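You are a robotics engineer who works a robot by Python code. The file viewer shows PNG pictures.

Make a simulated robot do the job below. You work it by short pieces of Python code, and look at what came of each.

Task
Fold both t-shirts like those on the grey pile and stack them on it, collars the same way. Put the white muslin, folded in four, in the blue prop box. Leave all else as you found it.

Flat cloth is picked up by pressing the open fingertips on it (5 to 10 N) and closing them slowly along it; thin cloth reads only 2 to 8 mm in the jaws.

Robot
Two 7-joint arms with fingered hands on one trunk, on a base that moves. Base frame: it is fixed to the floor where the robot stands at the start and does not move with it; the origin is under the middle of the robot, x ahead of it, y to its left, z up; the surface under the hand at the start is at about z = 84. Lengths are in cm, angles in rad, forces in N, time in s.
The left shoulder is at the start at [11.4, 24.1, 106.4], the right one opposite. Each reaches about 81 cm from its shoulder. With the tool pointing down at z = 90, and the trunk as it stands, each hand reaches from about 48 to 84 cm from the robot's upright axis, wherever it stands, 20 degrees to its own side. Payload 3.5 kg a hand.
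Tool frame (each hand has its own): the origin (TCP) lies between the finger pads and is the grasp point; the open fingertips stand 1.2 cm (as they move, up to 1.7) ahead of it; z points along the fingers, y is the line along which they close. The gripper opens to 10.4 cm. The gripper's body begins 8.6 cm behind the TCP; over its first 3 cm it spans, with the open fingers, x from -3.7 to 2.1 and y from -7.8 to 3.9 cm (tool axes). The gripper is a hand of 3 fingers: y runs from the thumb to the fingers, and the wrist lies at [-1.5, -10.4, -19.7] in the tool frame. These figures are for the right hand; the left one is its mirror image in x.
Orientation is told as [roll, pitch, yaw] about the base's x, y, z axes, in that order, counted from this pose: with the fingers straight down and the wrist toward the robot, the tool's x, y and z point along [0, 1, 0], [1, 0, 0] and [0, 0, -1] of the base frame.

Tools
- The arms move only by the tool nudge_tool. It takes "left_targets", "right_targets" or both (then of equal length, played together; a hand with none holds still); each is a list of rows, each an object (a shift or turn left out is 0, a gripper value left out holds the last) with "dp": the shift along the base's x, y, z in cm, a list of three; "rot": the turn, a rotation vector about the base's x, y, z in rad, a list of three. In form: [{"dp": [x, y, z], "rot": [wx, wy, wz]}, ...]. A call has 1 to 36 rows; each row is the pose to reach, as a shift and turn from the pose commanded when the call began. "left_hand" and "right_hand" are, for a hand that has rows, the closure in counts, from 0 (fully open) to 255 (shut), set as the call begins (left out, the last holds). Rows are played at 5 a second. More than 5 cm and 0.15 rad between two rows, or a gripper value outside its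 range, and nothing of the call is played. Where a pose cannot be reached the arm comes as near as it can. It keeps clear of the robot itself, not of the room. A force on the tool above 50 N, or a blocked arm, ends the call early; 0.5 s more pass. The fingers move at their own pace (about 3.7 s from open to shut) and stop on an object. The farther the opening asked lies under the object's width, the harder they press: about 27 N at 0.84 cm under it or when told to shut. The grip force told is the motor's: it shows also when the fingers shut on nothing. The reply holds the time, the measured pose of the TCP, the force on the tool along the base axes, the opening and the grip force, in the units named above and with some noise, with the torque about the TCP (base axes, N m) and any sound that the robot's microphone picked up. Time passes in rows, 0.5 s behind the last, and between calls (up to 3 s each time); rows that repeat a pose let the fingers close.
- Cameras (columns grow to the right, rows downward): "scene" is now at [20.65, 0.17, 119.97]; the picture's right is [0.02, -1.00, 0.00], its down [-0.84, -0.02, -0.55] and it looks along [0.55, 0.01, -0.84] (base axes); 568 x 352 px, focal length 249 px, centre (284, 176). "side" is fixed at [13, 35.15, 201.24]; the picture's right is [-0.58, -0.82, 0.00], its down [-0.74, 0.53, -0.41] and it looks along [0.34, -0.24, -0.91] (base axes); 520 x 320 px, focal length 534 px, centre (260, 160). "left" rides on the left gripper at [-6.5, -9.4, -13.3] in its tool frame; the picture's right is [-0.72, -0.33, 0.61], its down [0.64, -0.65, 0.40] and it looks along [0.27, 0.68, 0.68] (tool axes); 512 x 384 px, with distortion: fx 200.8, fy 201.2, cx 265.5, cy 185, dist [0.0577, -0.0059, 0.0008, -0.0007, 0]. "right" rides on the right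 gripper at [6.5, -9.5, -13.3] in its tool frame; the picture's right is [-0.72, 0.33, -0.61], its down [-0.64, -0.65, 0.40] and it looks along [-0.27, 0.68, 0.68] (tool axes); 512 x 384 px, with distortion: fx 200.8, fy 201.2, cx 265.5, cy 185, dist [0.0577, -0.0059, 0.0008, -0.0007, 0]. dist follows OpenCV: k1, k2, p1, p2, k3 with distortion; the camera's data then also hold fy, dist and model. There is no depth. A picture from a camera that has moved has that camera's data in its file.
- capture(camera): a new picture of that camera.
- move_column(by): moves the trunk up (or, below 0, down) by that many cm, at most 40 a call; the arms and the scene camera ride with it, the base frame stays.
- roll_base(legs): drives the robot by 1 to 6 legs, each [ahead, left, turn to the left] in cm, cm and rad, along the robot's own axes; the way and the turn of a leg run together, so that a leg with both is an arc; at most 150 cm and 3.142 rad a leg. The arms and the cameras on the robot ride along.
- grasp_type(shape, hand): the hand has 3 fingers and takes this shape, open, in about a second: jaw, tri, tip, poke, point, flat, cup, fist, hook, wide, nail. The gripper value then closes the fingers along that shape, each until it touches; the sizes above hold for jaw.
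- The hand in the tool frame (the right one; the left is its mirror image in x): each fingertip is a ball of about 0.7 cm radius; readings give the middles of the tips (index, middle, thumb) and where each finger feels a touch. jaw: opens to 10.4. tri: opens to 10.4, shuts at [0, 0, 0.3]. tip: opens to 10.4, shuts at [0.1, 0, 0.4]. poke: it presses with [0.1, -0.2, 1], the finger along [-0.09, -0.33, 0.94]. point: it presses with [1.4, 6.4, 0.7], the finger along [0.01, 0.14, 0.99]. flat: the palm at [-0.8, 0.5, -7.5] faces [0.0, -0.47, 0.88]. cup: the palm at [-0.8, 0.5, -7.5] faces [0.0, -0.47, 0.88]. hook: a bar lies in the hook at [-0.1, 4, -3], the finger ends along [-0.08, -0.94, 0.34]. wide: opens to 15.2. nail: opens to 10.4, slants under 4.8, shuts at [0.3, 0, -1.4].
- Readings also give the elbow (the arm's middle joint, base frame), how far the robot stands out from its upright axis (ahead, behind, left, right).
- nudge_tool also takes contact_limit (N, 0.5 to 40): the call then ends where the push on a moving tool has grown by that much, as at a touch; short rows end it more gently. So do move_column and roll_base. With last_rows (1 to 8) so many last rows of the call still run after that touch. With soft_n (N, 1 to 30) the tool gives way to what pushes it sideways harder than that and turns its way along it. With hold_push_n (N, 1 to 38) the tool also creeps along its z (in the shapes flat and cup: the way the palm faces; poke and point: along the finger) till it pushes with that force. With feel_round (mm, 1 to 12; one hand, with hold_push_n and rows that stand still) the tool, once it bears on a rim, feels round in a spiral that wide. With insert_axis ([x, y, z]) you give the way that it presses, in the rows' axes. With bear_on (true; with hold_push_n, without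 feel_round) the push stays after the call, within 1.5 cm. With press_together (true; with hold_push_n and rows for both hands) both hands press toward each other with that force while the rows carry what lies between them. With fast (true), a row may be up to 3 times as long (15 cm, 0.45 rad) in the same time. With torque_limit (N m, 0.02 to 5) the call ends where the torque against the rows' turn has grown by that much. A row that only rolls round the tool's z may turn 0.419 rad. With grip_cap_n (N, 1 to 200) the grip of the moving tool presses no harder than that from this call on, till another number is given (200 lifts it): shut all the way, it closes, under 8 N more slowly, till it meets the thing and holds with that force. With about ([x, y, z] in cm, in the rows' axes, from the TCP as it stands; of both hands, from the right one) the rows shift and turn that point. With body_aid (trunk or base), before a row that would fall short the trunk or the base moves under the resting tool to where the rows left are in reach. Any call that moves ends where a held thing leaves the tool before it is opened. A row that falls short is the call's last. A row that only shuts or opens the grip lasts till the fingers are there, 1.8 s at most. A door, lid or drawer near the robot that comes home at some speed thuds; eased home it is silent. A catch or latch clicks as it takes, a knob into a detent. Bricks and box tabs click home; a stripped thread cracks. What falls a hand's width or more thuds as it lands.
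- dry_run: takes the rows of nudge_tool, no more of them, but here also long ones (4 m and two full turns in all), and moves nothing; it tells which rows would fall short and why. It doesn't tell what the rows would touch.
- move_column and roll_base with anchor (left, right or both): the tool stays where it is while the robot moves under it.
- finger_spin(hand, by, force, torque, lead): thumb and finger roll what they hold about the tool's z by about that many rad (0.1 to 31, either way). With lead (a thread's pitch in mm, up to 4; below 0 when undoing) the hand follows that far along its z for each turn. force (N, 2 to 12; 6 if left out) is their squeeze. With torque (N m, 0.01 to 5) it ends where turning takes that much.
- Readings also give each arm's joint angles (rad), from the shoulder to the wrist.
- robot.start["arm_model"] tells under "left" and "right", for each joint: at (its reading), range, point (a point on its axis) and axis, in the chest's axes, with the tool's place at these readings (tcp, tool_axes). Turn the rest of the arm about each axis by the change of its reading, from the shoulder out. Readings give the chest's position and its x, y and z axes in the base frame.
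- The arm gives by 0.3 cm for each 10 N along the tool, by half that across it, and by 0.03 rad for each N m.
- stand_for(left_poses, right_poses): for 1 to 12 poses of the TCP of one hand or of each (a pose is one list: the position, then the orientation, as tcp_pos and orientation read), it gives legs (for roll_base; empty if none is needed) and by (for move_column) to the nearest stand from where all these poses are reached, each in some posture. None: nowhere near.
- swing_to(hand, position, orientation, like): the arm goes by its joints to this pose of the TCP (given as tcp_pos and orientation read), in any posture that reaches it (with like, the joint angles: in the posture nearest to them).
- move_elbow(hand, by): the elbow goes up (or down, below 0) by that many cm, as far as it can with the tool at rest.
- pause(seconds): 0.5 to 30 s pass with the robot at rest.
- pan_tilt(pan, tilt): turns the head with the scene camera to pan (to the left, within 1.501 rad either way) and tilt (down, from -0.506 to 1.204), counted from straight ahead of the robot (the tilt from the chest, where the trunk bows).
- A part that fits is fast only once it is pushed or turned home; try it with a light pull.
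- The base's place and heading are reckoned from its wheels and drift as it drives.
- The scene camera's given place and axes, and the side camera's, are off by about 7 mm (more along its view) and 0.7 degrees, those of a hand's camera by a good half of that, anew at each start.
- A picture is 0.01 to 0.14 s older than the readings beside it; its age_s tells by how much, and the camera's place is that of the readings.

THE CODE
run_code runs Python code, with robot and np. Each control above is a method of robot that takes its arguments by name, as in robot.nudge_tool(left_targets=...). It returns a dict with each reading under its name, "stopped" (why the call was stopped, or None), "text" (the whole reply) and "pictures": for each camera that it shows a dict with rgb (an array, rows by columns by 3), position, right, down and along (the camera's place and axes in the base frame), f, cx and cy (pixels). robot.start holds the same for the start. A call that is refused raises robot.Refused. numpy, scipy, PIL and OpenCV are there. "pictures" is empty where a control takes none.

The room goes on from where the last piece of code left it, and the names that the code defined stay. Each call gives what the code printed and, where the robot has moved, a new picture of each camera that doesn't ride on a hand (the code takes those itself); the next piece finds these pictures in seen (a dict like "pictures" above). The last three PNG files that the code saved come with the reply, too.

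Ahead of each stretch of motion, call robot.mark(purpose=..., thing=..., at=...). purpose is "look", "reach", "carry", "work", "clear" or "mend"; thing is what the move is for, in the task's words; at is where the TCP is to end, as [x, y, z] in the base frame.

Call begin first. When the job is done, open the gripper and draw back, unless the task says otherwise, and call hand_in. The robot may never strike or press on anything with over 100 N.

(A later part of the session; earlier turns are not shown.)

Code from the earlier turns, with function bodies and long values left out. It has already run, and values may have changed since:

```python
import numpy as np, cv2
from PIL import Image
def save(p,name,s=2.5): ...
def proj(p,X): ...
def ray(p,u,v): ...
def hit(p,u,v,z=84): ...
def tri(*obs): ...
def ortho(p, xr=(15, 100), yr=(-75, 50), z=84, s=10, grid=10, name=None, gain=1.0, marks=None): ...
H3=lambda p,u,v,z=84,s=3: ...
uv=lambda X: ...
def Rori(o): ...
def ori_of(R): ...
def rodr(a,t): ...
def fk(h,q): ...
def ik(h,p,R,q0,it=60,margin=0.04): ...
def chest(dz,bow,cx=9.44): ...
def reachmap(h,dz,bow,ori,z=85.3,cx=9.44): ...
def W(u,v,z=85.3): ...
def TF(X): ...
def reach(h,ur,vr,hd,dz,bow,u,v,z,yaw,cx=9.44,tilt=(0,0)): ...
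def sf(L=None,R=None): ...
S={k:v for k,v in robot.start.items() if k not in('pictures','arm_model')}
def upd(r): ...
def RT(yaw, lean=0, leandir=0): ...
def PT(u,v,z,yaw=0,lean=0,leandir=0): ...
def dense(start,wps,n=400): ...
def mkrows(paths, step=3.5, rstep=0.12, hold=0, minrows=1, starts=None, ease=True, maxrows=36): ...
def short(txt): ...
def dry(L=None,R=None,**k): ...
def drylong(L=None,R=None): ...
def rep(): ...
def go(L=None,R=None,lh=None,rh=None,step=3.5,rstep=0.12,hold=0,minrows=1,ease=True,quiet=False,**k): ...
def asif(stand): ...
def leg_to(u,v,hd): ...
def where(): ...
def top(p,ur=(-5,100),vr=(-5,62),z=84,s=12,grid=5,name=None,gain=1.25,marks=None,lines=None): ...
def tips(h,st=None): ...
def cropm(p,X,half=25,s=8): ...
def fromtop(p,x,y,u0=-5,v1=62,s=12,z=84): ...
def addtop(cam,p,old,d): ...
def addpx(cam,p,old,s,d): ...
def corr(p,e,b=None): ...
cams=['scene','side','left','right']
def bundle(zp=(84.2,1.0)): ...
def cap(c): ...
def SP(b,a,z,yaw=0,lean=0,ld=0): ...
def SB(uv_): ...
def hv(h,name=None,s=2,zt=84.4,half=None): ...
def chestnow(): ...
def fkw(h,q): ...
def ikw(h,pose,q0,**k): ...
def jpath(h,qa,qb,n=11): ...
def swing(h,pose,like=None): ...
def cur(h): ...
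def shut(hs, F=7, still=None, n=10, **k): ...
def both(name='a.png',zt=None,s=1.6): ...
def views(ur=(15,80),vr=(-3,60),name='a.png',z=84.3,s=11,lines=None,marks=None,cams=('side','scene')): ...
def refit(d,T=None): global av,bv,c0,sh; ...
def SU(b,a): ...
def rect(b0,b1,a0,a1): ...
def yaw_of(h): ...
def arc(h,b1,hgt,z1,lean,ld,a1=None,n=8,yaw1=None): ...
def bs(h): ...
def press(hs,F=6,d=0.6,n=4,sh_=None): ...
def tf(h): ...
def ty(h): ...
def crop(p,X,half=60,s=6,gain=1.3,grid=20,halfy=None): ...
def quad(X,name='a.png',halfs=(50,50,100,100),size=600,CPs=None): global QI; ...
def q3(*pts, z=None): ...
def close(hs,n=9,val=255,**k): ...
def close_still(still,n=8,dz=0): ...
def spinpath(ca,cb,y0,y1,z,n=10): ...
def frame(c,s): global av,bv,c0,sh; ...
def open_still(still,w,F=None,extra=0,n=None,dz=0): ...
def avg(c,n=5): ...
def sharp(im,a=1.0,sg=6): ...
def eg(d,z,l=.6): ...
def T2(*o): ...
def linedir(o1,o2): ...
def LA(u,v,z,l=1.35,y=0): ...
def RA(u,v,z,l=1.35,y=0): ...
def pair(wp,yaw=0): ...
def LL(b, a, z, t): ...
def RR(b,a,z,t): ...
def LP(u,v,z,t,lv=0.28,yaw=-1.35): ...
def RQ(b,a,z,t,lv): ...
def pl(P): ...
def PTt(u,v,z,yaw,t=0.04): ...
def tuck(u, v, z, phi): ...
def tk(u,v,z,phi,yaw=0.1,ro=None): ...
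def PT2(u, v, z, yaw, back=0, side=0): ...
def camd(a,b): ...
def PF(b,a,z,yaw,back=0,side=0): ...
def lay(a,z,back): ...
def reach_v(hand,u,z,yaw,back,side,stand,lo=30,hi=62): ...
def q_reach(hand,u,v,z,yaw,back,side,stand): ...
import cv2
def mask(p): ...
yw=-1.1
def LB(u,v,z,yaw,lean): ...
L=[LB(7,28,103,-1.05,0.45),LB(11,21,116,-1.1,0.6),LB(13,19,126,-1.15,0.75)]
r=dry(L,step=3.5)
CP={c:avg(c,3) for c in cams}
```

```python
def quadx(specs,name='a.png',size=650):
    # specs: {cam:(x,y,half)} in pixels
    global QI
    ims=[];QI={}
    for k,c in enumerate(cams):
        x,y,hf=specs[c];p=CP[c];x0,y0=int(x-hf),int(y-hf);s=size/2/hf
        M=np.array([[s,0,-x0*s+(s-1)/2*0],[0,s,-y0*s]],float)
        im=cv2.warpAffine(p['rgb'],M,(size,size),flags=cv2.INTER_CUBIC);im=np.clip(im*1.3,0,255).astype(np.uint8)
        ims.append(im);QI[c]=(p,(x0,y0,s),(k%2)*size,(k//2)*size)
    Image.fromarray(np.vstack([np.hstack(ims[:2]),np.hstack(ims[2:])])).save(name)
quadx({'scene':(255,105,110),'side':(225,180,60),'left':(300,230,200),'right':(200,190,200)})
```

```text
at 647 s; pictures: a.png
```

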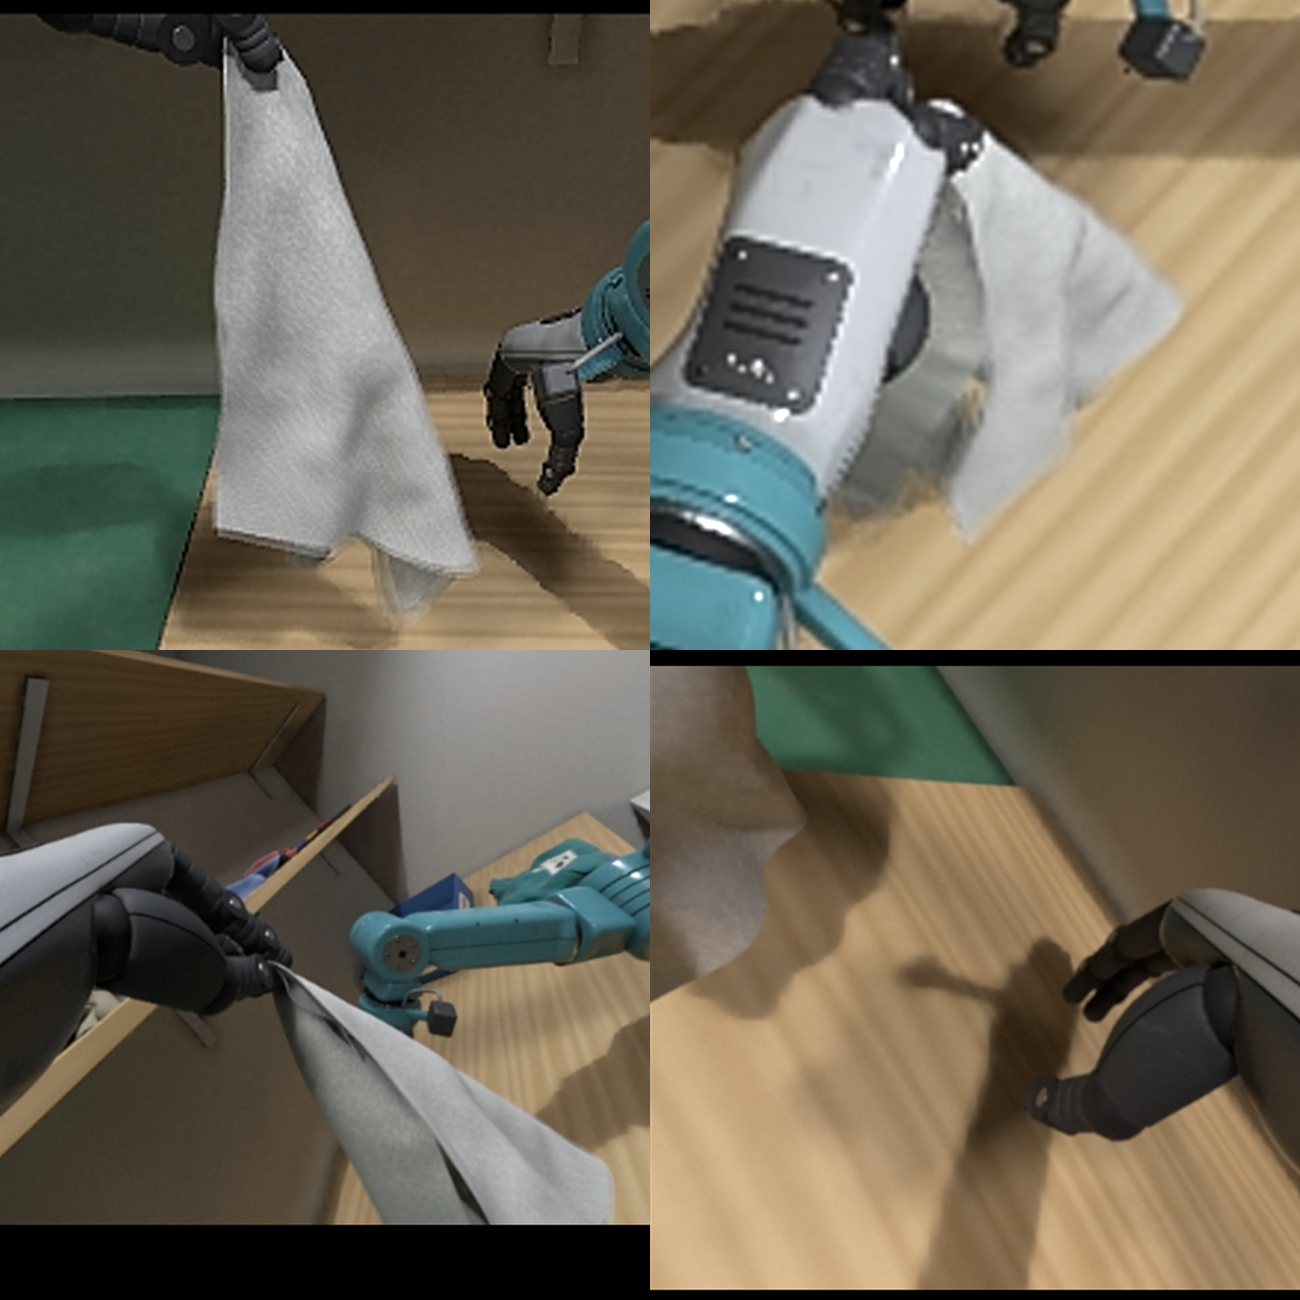

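```python
CP={c:avg(c,3) for c in cams}
quadx({'scene':(255,160,70),'side':(225,185,50),'left':(380,300,130),'right':(70,110,110)})
```

```text
at 647 s; pictures: a.png
```

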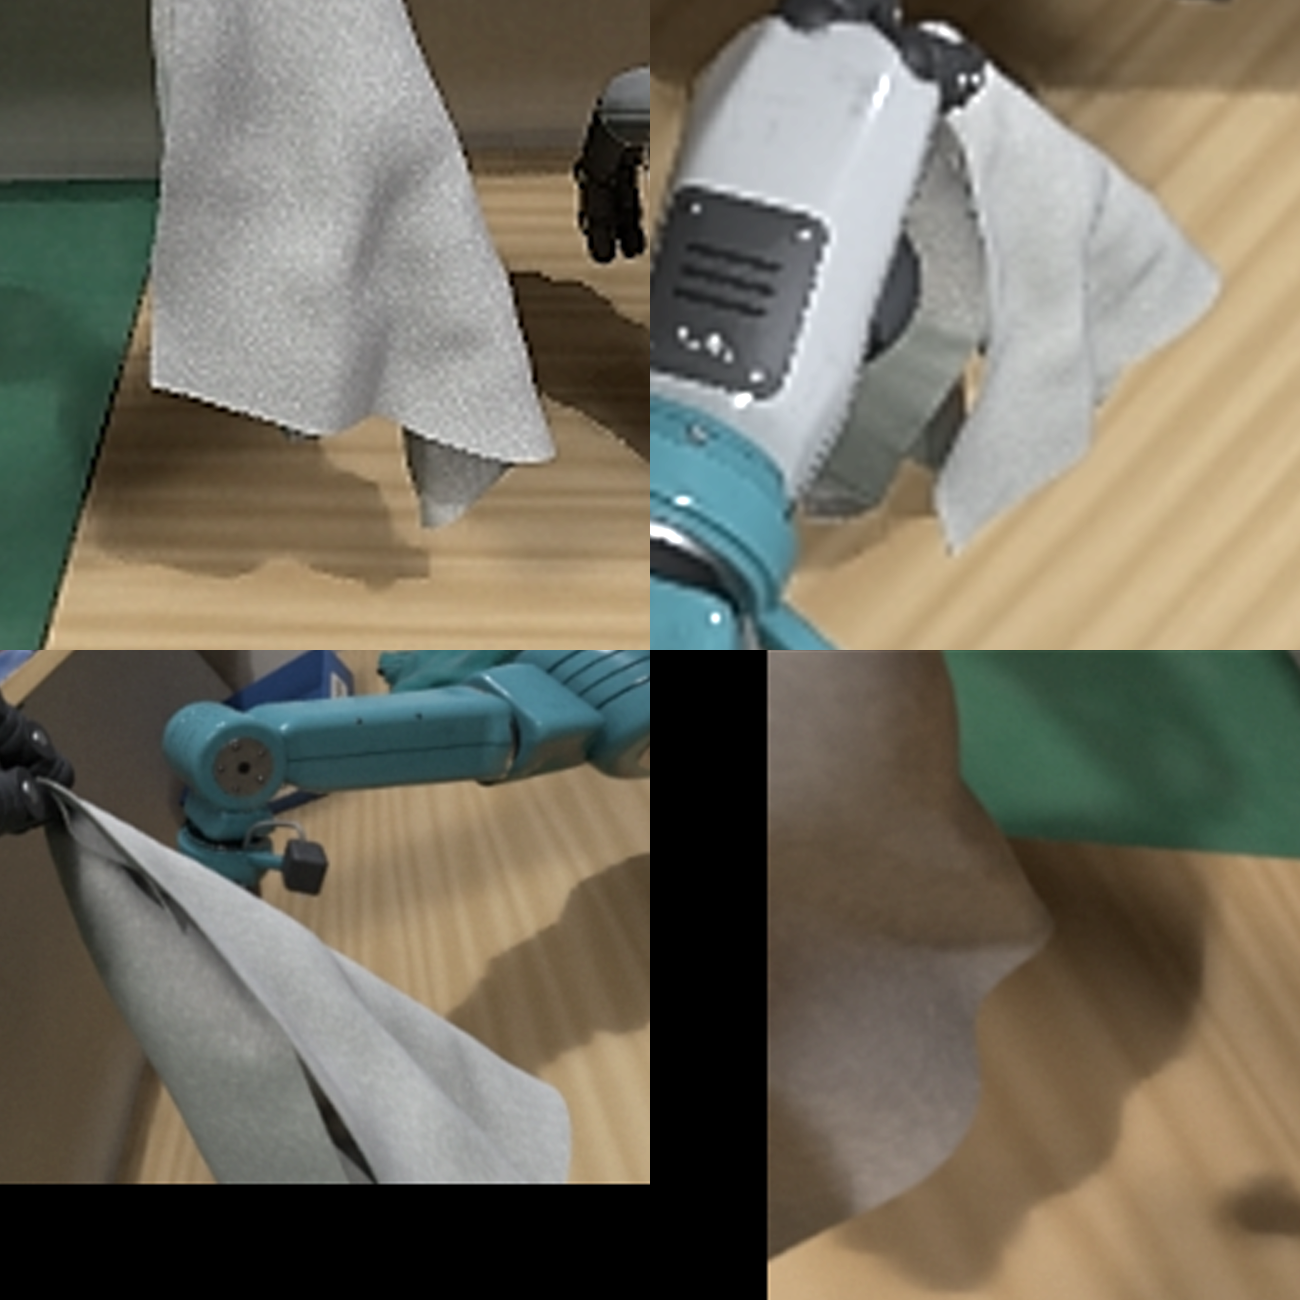

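```python
print('C1',q3((151,386),(953,553)),'fold',q3((553,457),(1221,285),(560,1095)))
print('bottom',q3((425,527),z=86),q3((425,527),z=88),q3((425,527),z=90))
p=avg('left',10)
im=p['rgb'][190:330,240:380]
im=cv2.resize(np.clip((im.astype(float)-30)*2.0,0,255).astype(np.uint8),None,fx=7,fy=7,interpolation=cv2.INTER_CUBIC)
Image.fromarray(im).save('b.png')
```

```text
C1 (array([  8.7,  15.9, 106. ]), array([0.35, 0.35])) fold (array([ 21.5,  16.4, 101.1]), array([0.31, 0.25, 0.48]))
bottom [16.2 25.6 86. ] [16.3 24.  88. ] [16.4 22.4 90. ]
at 647 s; pictures: b.png
```

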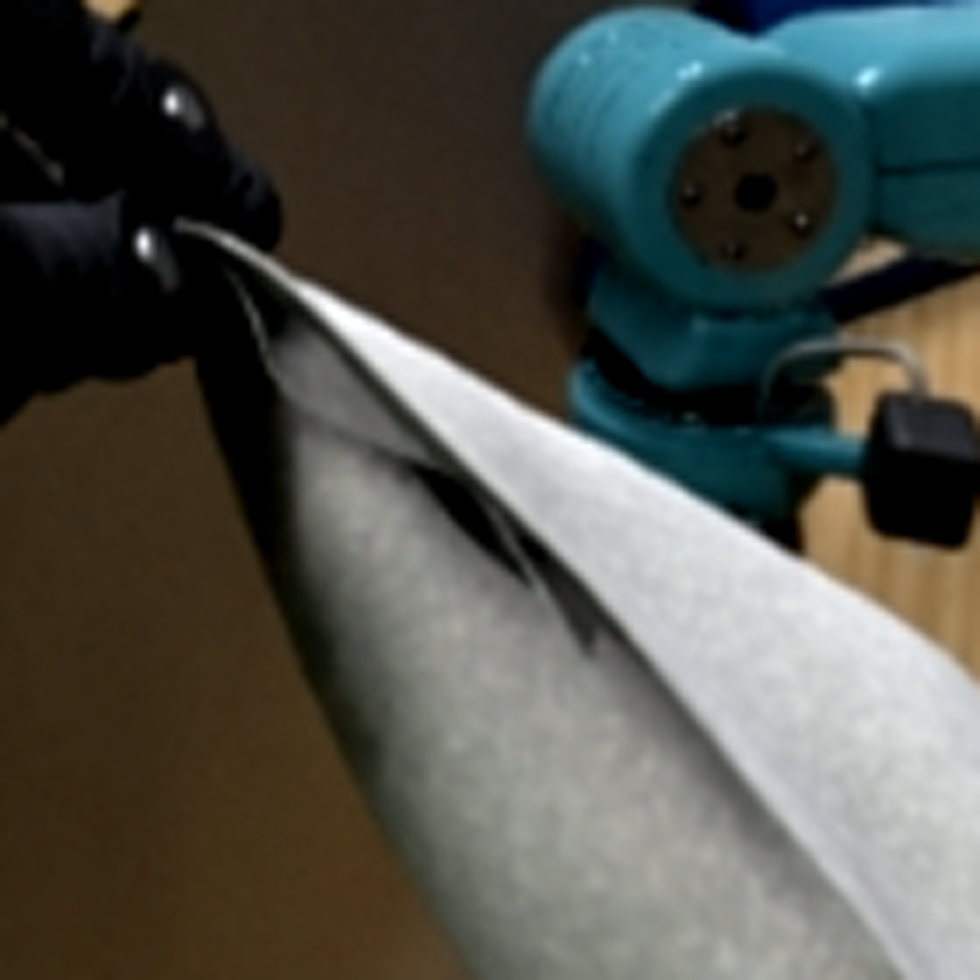

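```python
R=[PT(28,28,95,0.25,0.55,np.pi/2+0.25),RA(23.5,22.3,92.3,1.15,0.0)]
r=dry(R=R,step=3)
if 'every row' in r['text']:
    robot.mark(purpose='reach',thing='white muslin, lowest corner',at=[float(x) for x in W(16.6,22.4,91.7)])
    go(R=R,rh=135,step=3)
CP={c:avg(c,3) for c in cams}
quadx({'scene':(285,185,55),'side':(235,175,55),'left':(380,300,130),'right':(220,190,130)})
```

```text
12 rows: every row is in reach
left uvz [ 13.1  19.  126. ] rpy [-0.01 -0.75 -1.14] F [2.1, 2.0, -1.1] w 0.0 gF 26.8 q [ 1.41  0.62 -0.45  2.    1.57 -1.12  0.1 ] elb [-22.   5. 110.]
right uvz [23.6 22.2 92.3] rpy [1.15 0.   0.  ] F [-3.5, 0.3, 0.1] w 4.81 gF 0.0 q [ 0.3   0.21 -0.18  2.02  0.92 -1.03  0.73] elb [ 49. -13.  87.]
t 650.9 stopped None
  > right joints allow a turn about the tool's z of: [2.443, -3.316]
at 651 s; pictures: scene, side, a.png
```

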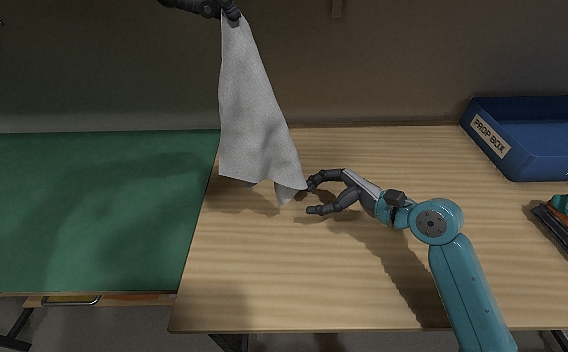

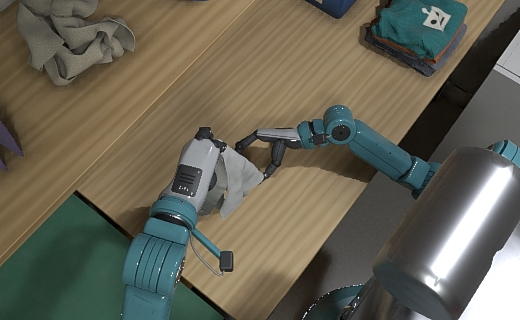

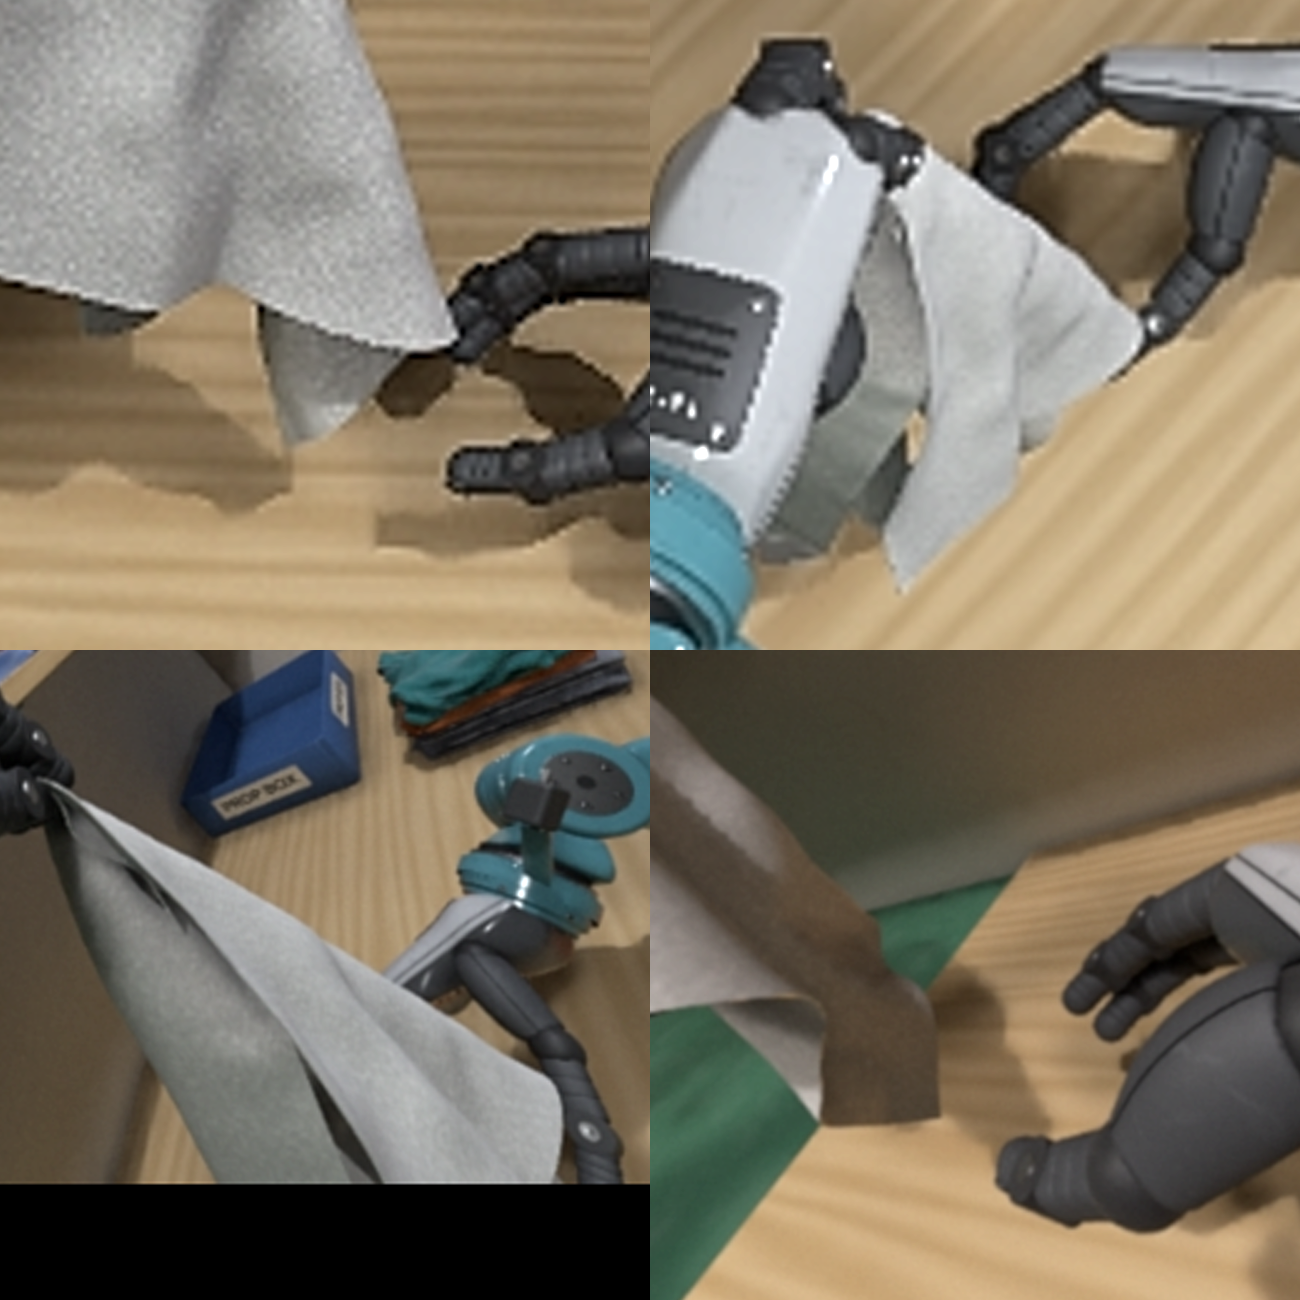

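```python
print('C2',q3((290,447),(940,1117)))
print('left edge',q3((262,330),(935,1020)),q3((260,310),(925,992)))
print('right edge',q3((345,410),(880,1122)),q3((375,385),(822,1126)))
print('C3?',q3((85,333),(815,1125)))
```

```text
C2 (array([17. , 21.2, 90.8]), array([0.03, 0.03]))
left edge (array([16. , 24.6, 93. ]), array([0.16, 0.16])) (array([16. , 24.9, 94.1]), array([0.07, 0.07]))
right edge (array([19. , 19.2, 94.6]), array([0.52, 0.52])) (array([20. , 18. , 96.8]), array([0.81, 0.81]))
C3? (array([10.3, 21.8, 92.9]), array([2.29, 2.29]))
at 651 s; pictures: none, as the robot has not moved
```

```python
R=[RA(21.5,20.6,93.0,1.17,-0.25),RA(17.3,21.8,93.1,1.2,-0.35)]
r=dry(R=R,step=1.5)
if 'every row' in r['text']:
    go(R=R,rh=112,step=1.5)
print([TF(t).round(1) for t in tips('right')])
CP={c:avg(c,3) for c in cams}
quadx({'scene':(285,190,45),'side':(235,175,55),'left':(380,300,130),'right':(250,190,100)})
```

```text
7 rows: every row is in reach
left uvz [ 13.1  19.  126. ] rpy [-0.01 -0.75 -1.15] F [1.7, 2.3, 0.0] w 0.0 gF 26.8 q [ 1.41  0.62 -0.45  2.    1.57 -1.12  0.1 ] elb [-22.   5. 110.]
right uvz [17.3 21.9 93.2] rpy [ 1.2  -0.   -0.35] F [-4.8, 0.2, -1.1] w 5.73 gF 0.1 q [ 0.18  0.03 -0.46  2.15  0.11 -0.88  1.28] elb [ 43. -16.  86.]
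t 652.8 stopped None
  > right joints allow a turn about the tool's z of: [0.175, -5.585]
[array([18. , 25.4, 93.6]), array([18.6, 25.2, 92. ]), array([15.7, 18.5, 93.1])]
at 653 s; pictures: scene, side, a.png
```

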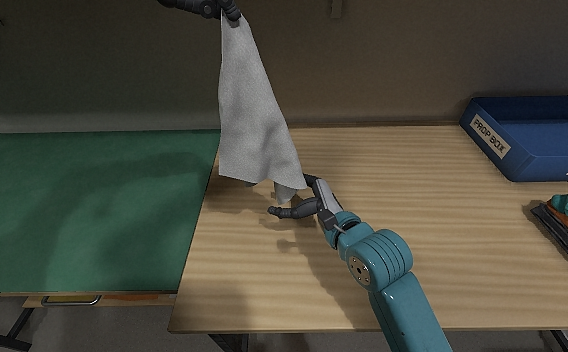

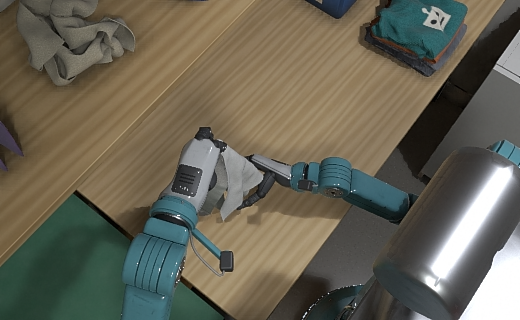

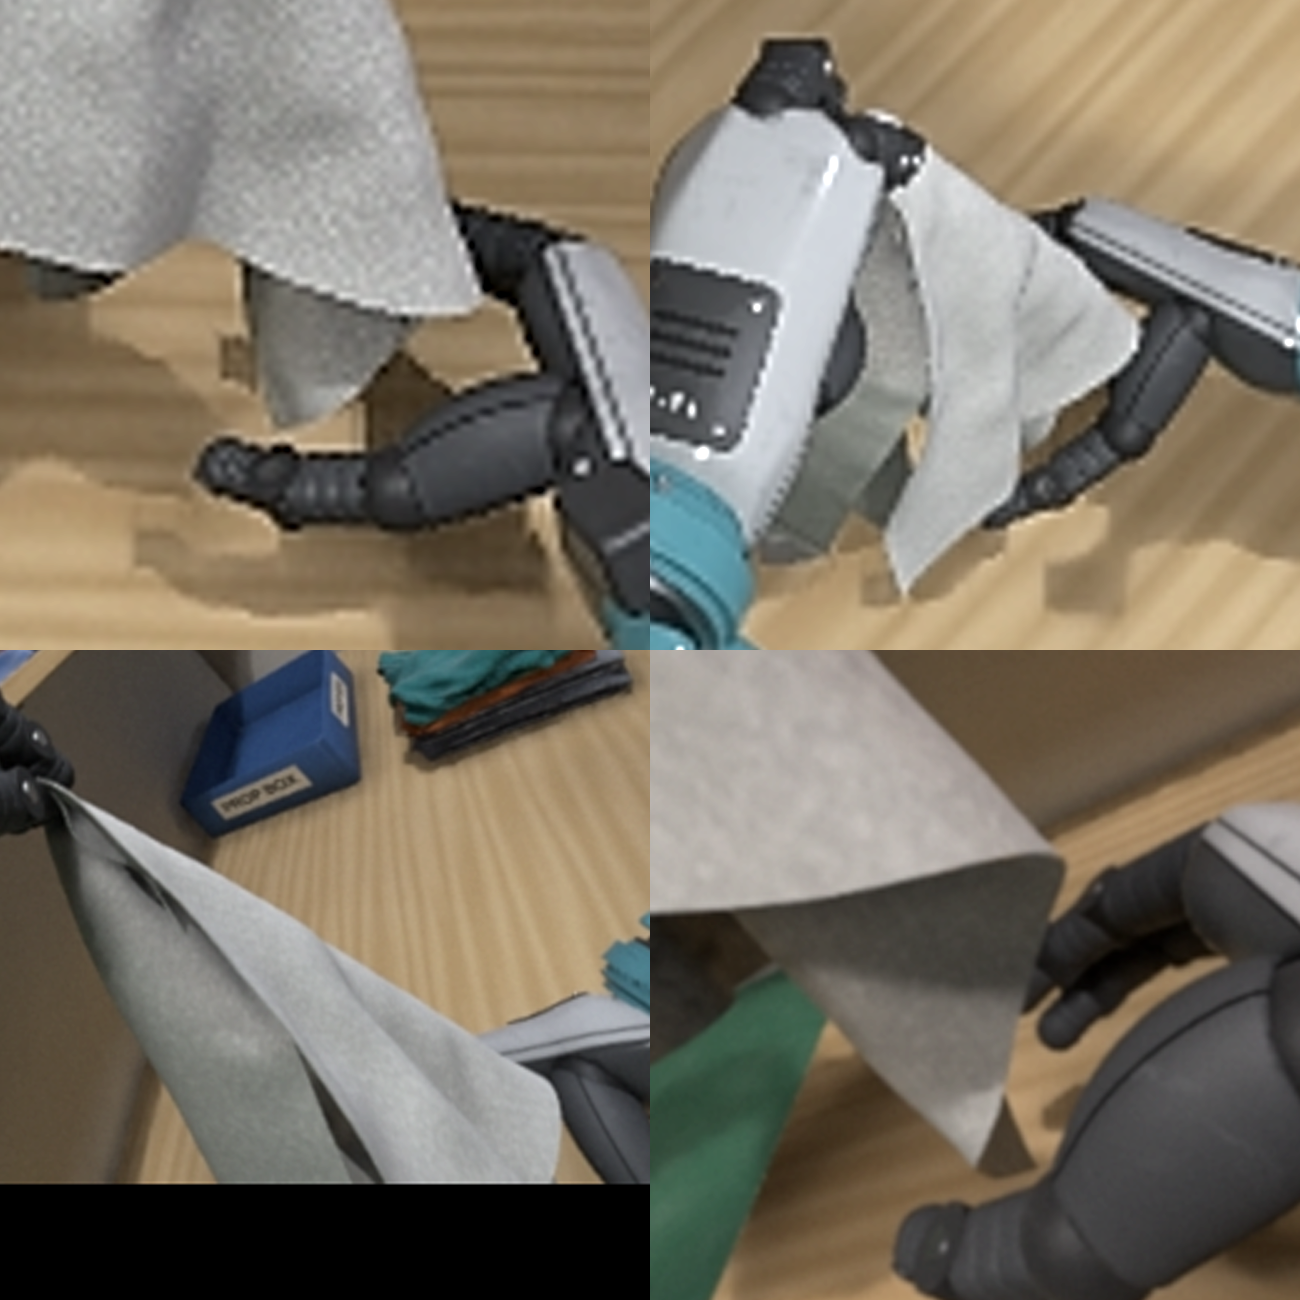

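```python
go(R=[cur('right')],rh=255,minrows=8,hold=3)
L=[LB(10,19,122,-1.15,0.72),LB(6,19.5,113,-1.1,0.65),LB(4,20,104,-1.05,0.6)]
R=[RA(25,20,99,1.1,-0.25),RA(31,19.5,113,0.95,-0.2),RA(29,20,126.5,0.85,-0.2)]
r=dry(L,R,step=3.5)
print([np.linalg.norm(a[0]-b[0]).round(1) for a,b in zip(L,R)])
CP={c:avg(c,2) for c in cams}
quadx({'scene':(285,190,45),'side':(235,175,55),'left':(380,300,130),'right':(250,190,100)})
```

```text
left uvz [ 13.1  19.  126. ] rpy [-0.01 -0.75 -1.14] F [1.6, 2.1, -0.5] w 0.0 gF 27.0 q [ 1.41  0.62 -0.45  2.    1.57 -1.12  0.1 ] elb [-22.   5. 110.]
right uvz [17.3 21.8 93.1] rpy [ 1.2  -0.   -0.35] F [-5.3, -0.2, -2.3] w 0.0 gF 27.0 q [ 0.18  0.03 -0.46  2.15  0.11 -0.88  1.28] elb [ 43. -17.  86.]
t 657.7 stopped None
  > left_mean force: [1.76, 2.19, -0.67]
  > right_mean force: [-4.67, -0.22, -1.9]
  > right joints allow a turn about the tool's z of: [0.175, -5.585]
14 rows: every row is in reach
[np.float64(27.5), np.float64(25.0), np.float64(33.6)]
at 659 s; pictures: scene, side, a.png
```

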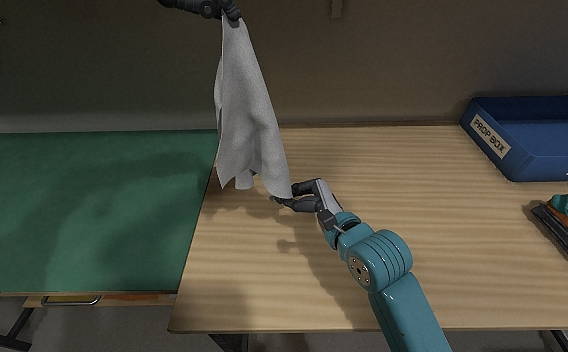

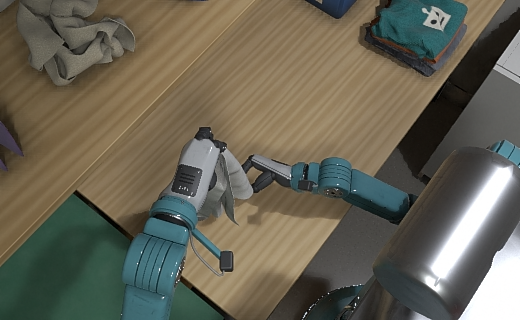

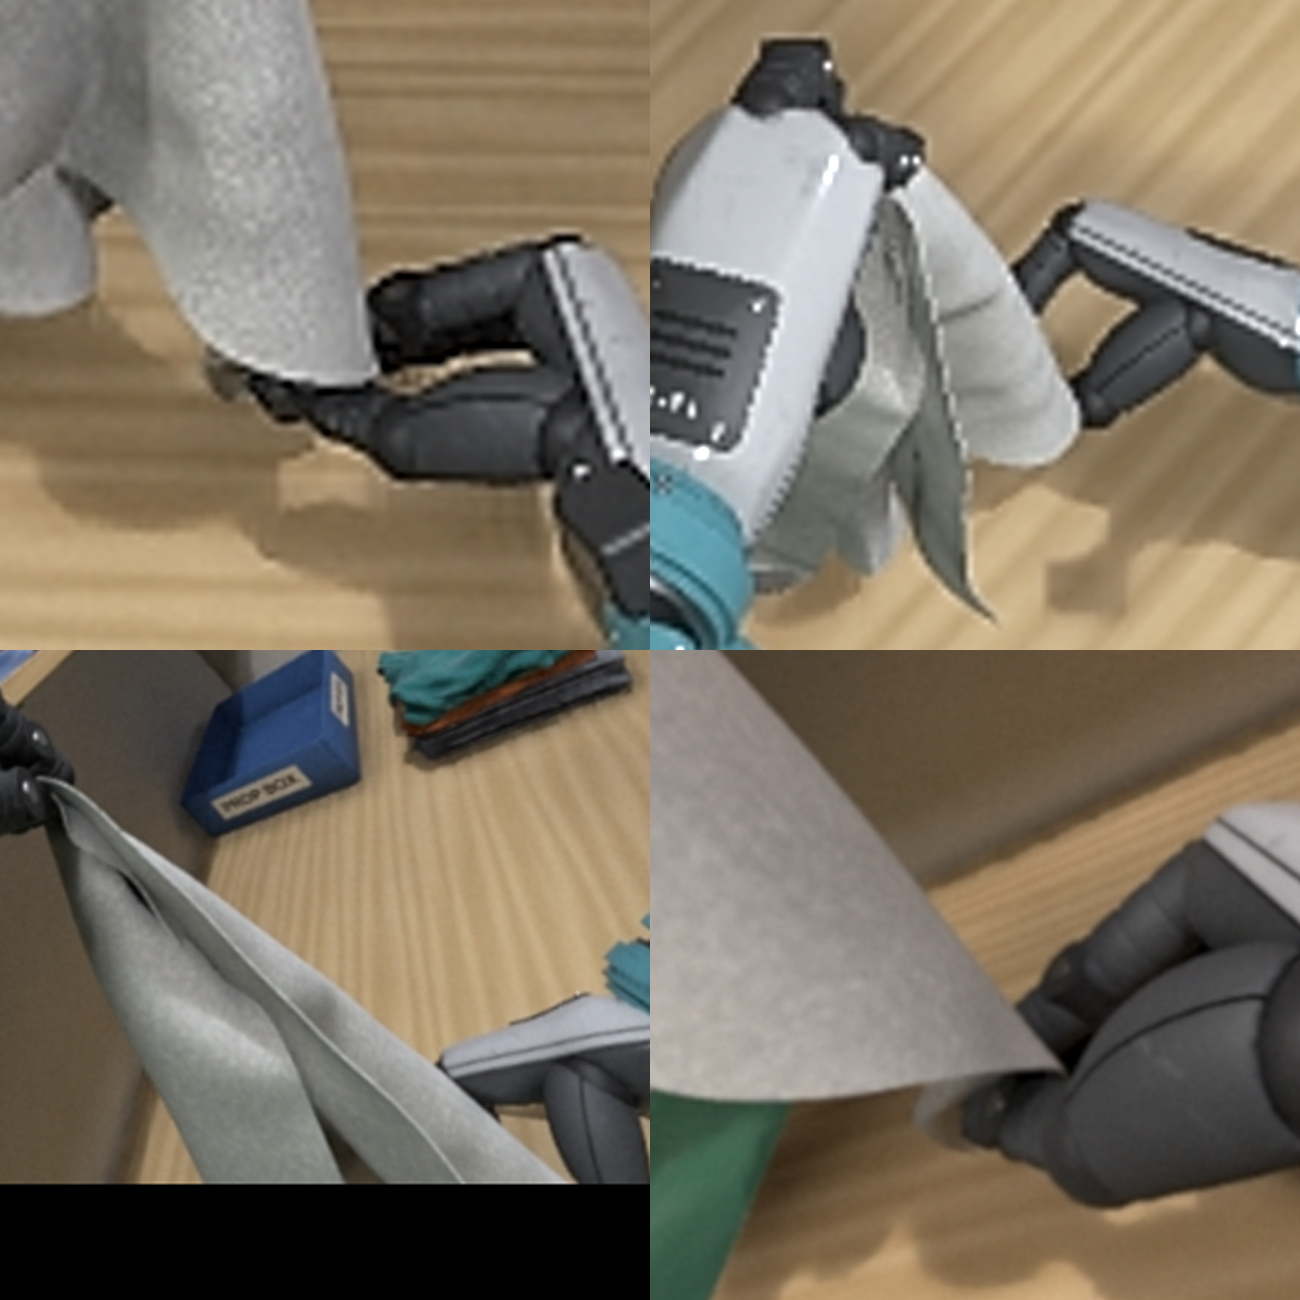

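```python
L=[LB(10,19,122,-1.15,0.72),LB(6.5,19.5,114,-1.1,0.65),LB(6.5,20,106,-1.05,0.6)]
R=[RA(25,20,99,1.1,-0.25),RA(31,19.5,113,0.95,-0.2),RA(29,20,126.5,0.85,-0.2)]
robot.mark(purpose='work',thing='white muslin, hanging it from a corner',at=[float(x) for x in R[-1][0]])
go(L,R,step=3.5)
CP={c:avg(c,2) for c in cams}
quadx({'scene':(284,130,140),'side':(250,150,90),'left':(256,192,200),'right':(256,192,200)})
```

```text
left uvz [  6.5  20.  106. ] rpy [ 0.   -0.6  -1.06] F [2.0, 0.6, 1.3] w 0.0 gF 26.8 q [ 0.8   0.87 -0.36  2.17  1.51 -0.95 -0.21] elb [-27.  -6. 101.]
right uvz [ 29.   20.  126.5] rpy [ 0.84  0.   -0.2 ] F [-3.8, 1.4, -1.7] w 0.0 gF 26.6 q [ 1.64  0.61 -0.52  2.07  1.24 -1.74  1.7 ] elb [ 59.   6. 116.]
t 662.2 stopped None
  > left joints allow a turn about the tool's z of: [3.142, -2.618]
  > right joints allow a turn about the tool's z of: [2.094, -4.014]
at 665 s; pictures: scene, side, a.png
```

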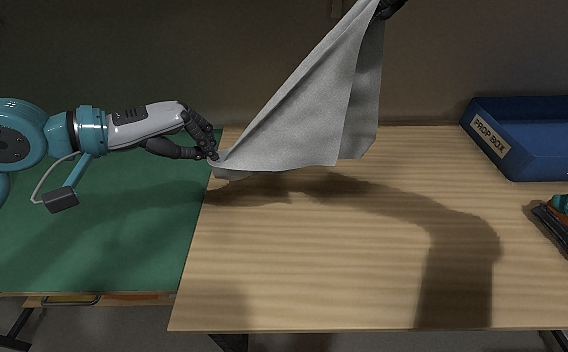

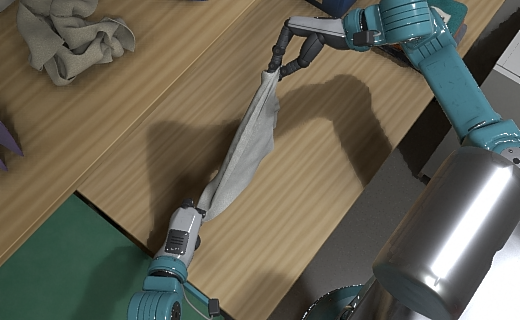

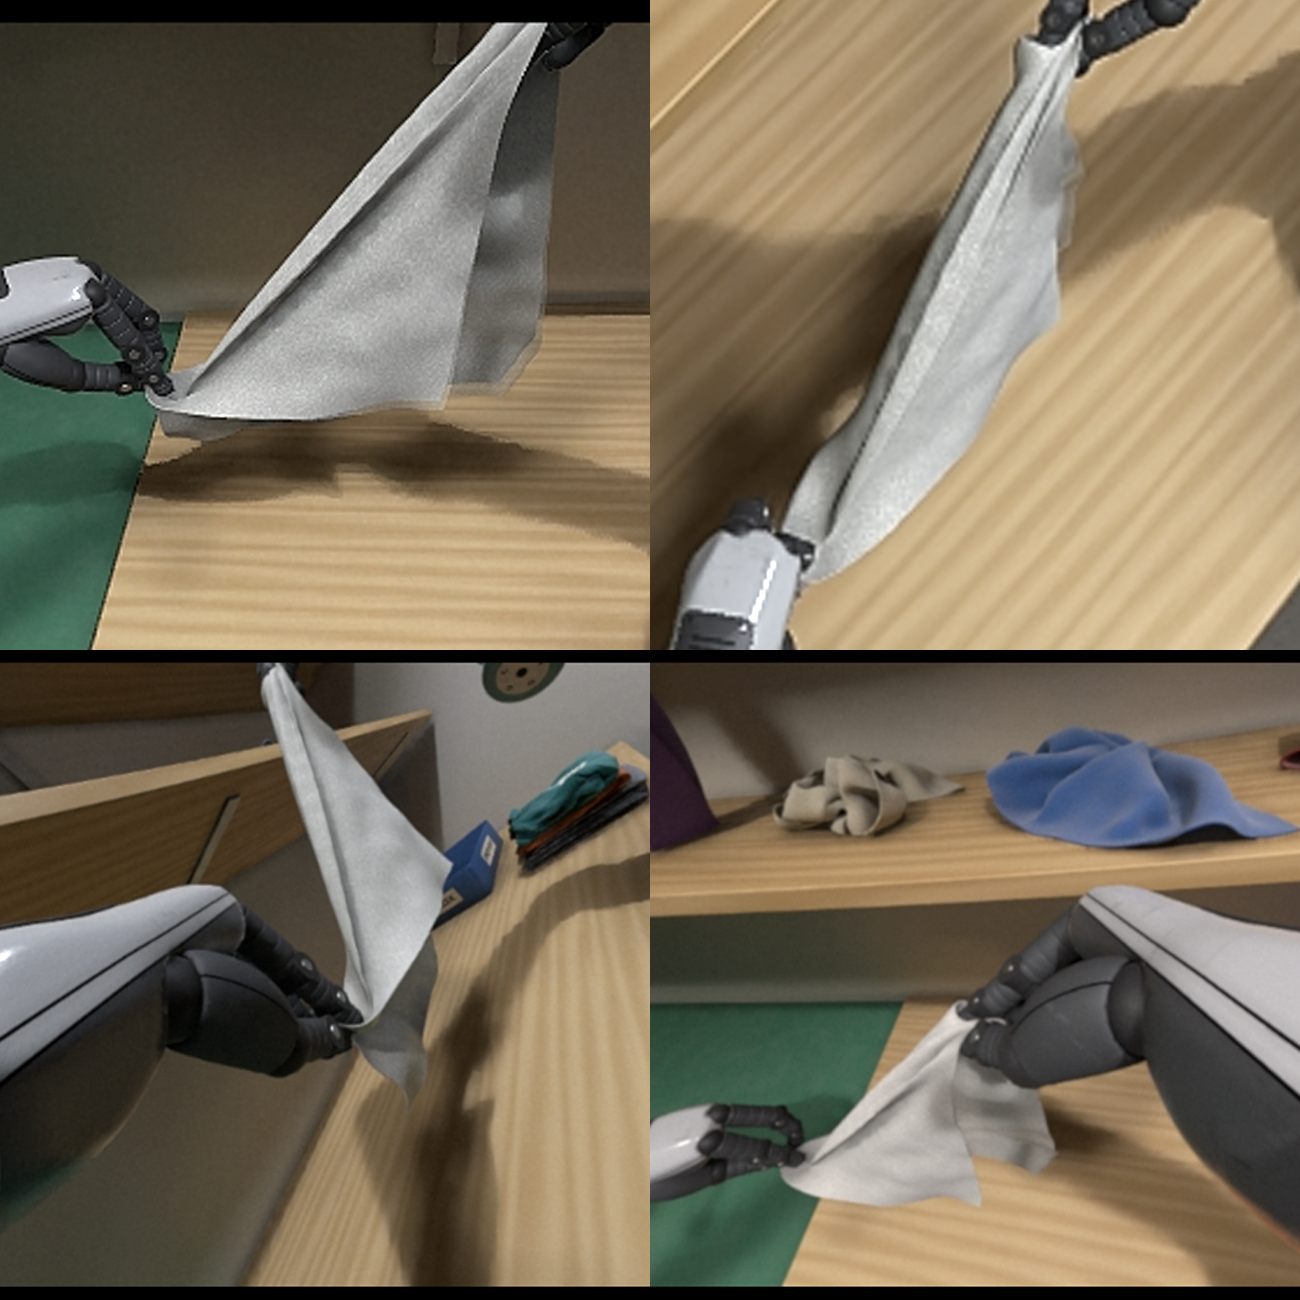

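```python
pL=cur('left')
L=[LB(9,20,103.5,-1.05,0.6)]
go(L,step=1.2,quiet=True)
go([LB(9,20,103.5,-1.05,0.6)],lh=125,minrows=3,quiet=True)
L=[LA(8,19,101,0.75,-0.4),LA(10,19,100,0.9,0)]
r=dry(L,step=2)
if 'every row' in r['text']: go(L,step=2)
CP={c:avg(c,2) for c in cams}
quadx({'scene':(330,120,125),'side':(270,110,70),'left':(300,180,200),'right':(256,230,160)})
```

```text
15 rows: every row is in reach
left uvz [ 10.  19. 100.] rpy [-0.9  0.  -0. ] F [1.3, 1.6, -0.1] w 5.25 gF 0.1 q [ 0.65  0.77 -0.45  2.3   0.95 -1.1   1.27] elb [-25.  -7.  97.]
right uvz [ 29.   20.  126.5] rpy [ 0.85  0.   -0.2 ] F [-3.9, 0.3, -0.9] w 0.0 gF 27.0 q [ 1.63  0.61 -0.52  2.08  1.24 -1.74  1.7 ] elb [ 59.   6. 116.]
t 671.2 stopped None
  > left joints allow a turn about the tool's z of: [3.84, -1.92]
at 673 s; pictures: scene, side, a.png
```

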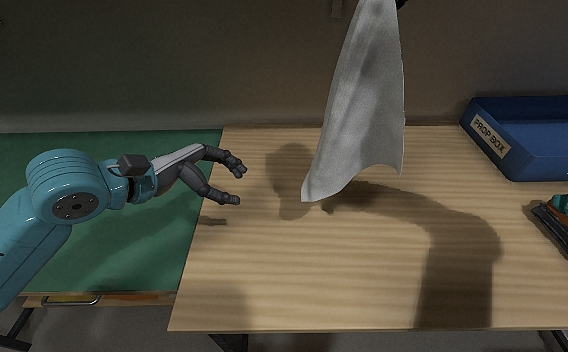

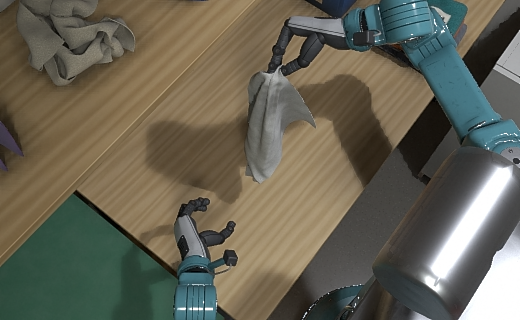

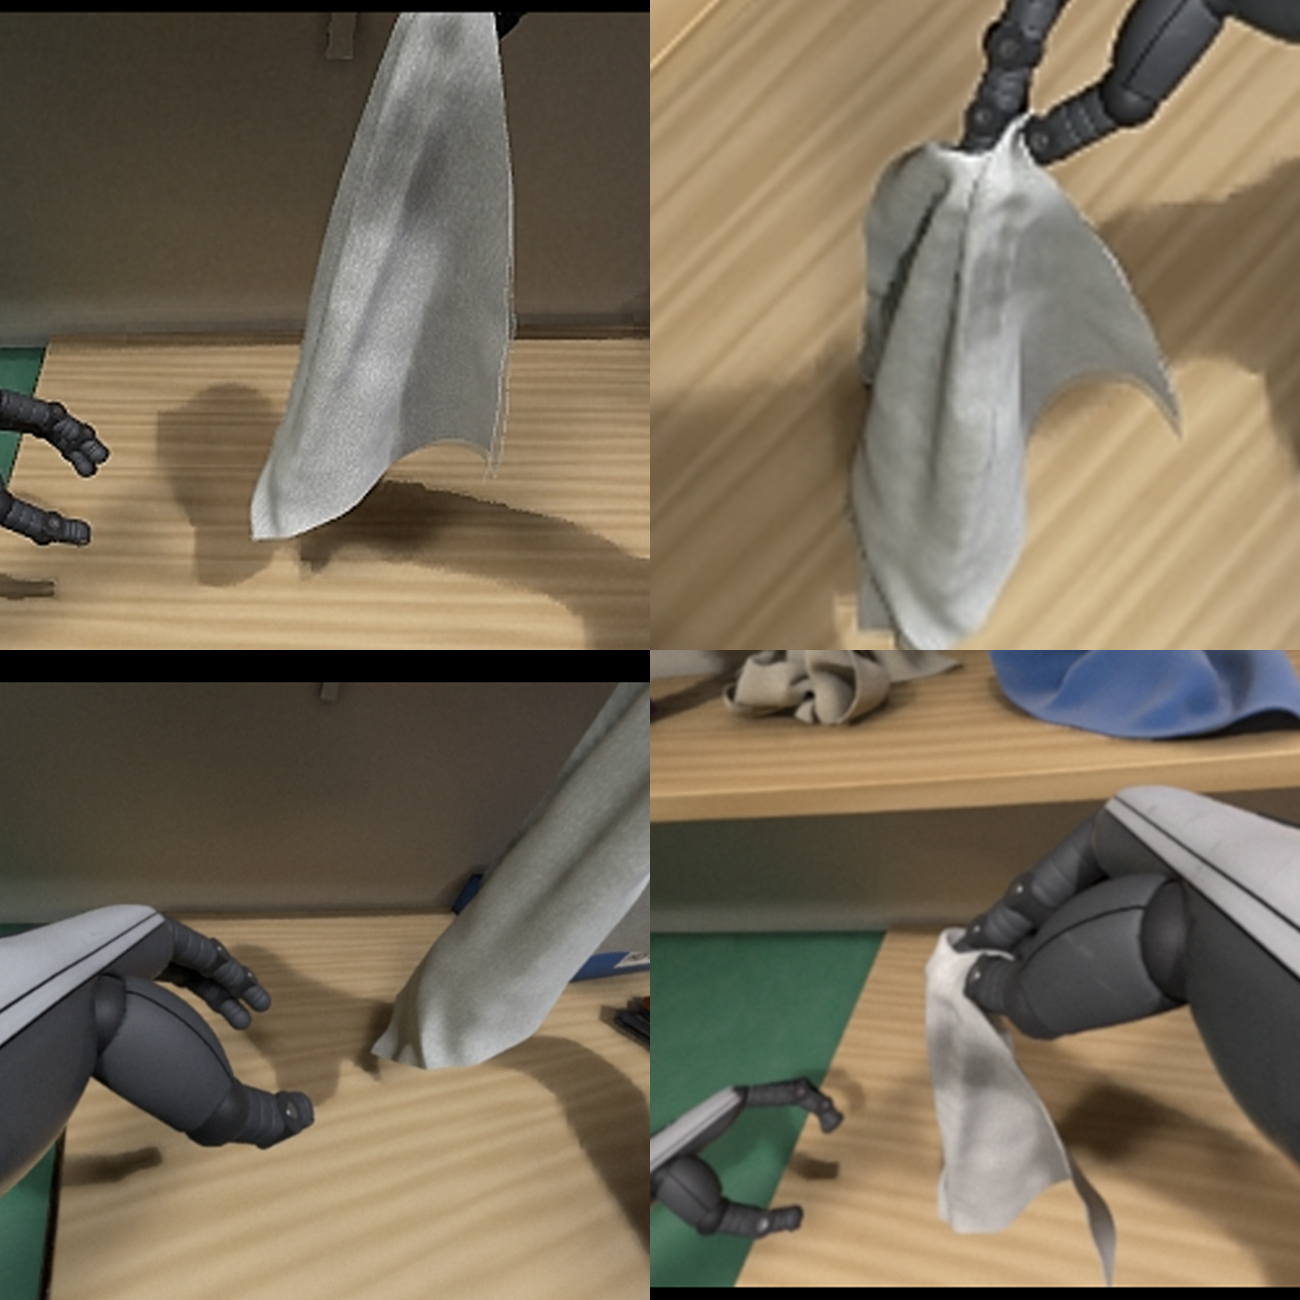

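```python
CP={c:avg(c,2) for c in cams}
quadx({'scene':(375,150,60),'side':(290,115,45),'left':(430,150,100),'right':(300,330,70)})
```

```text
at 673 s; pictures: a.png
```

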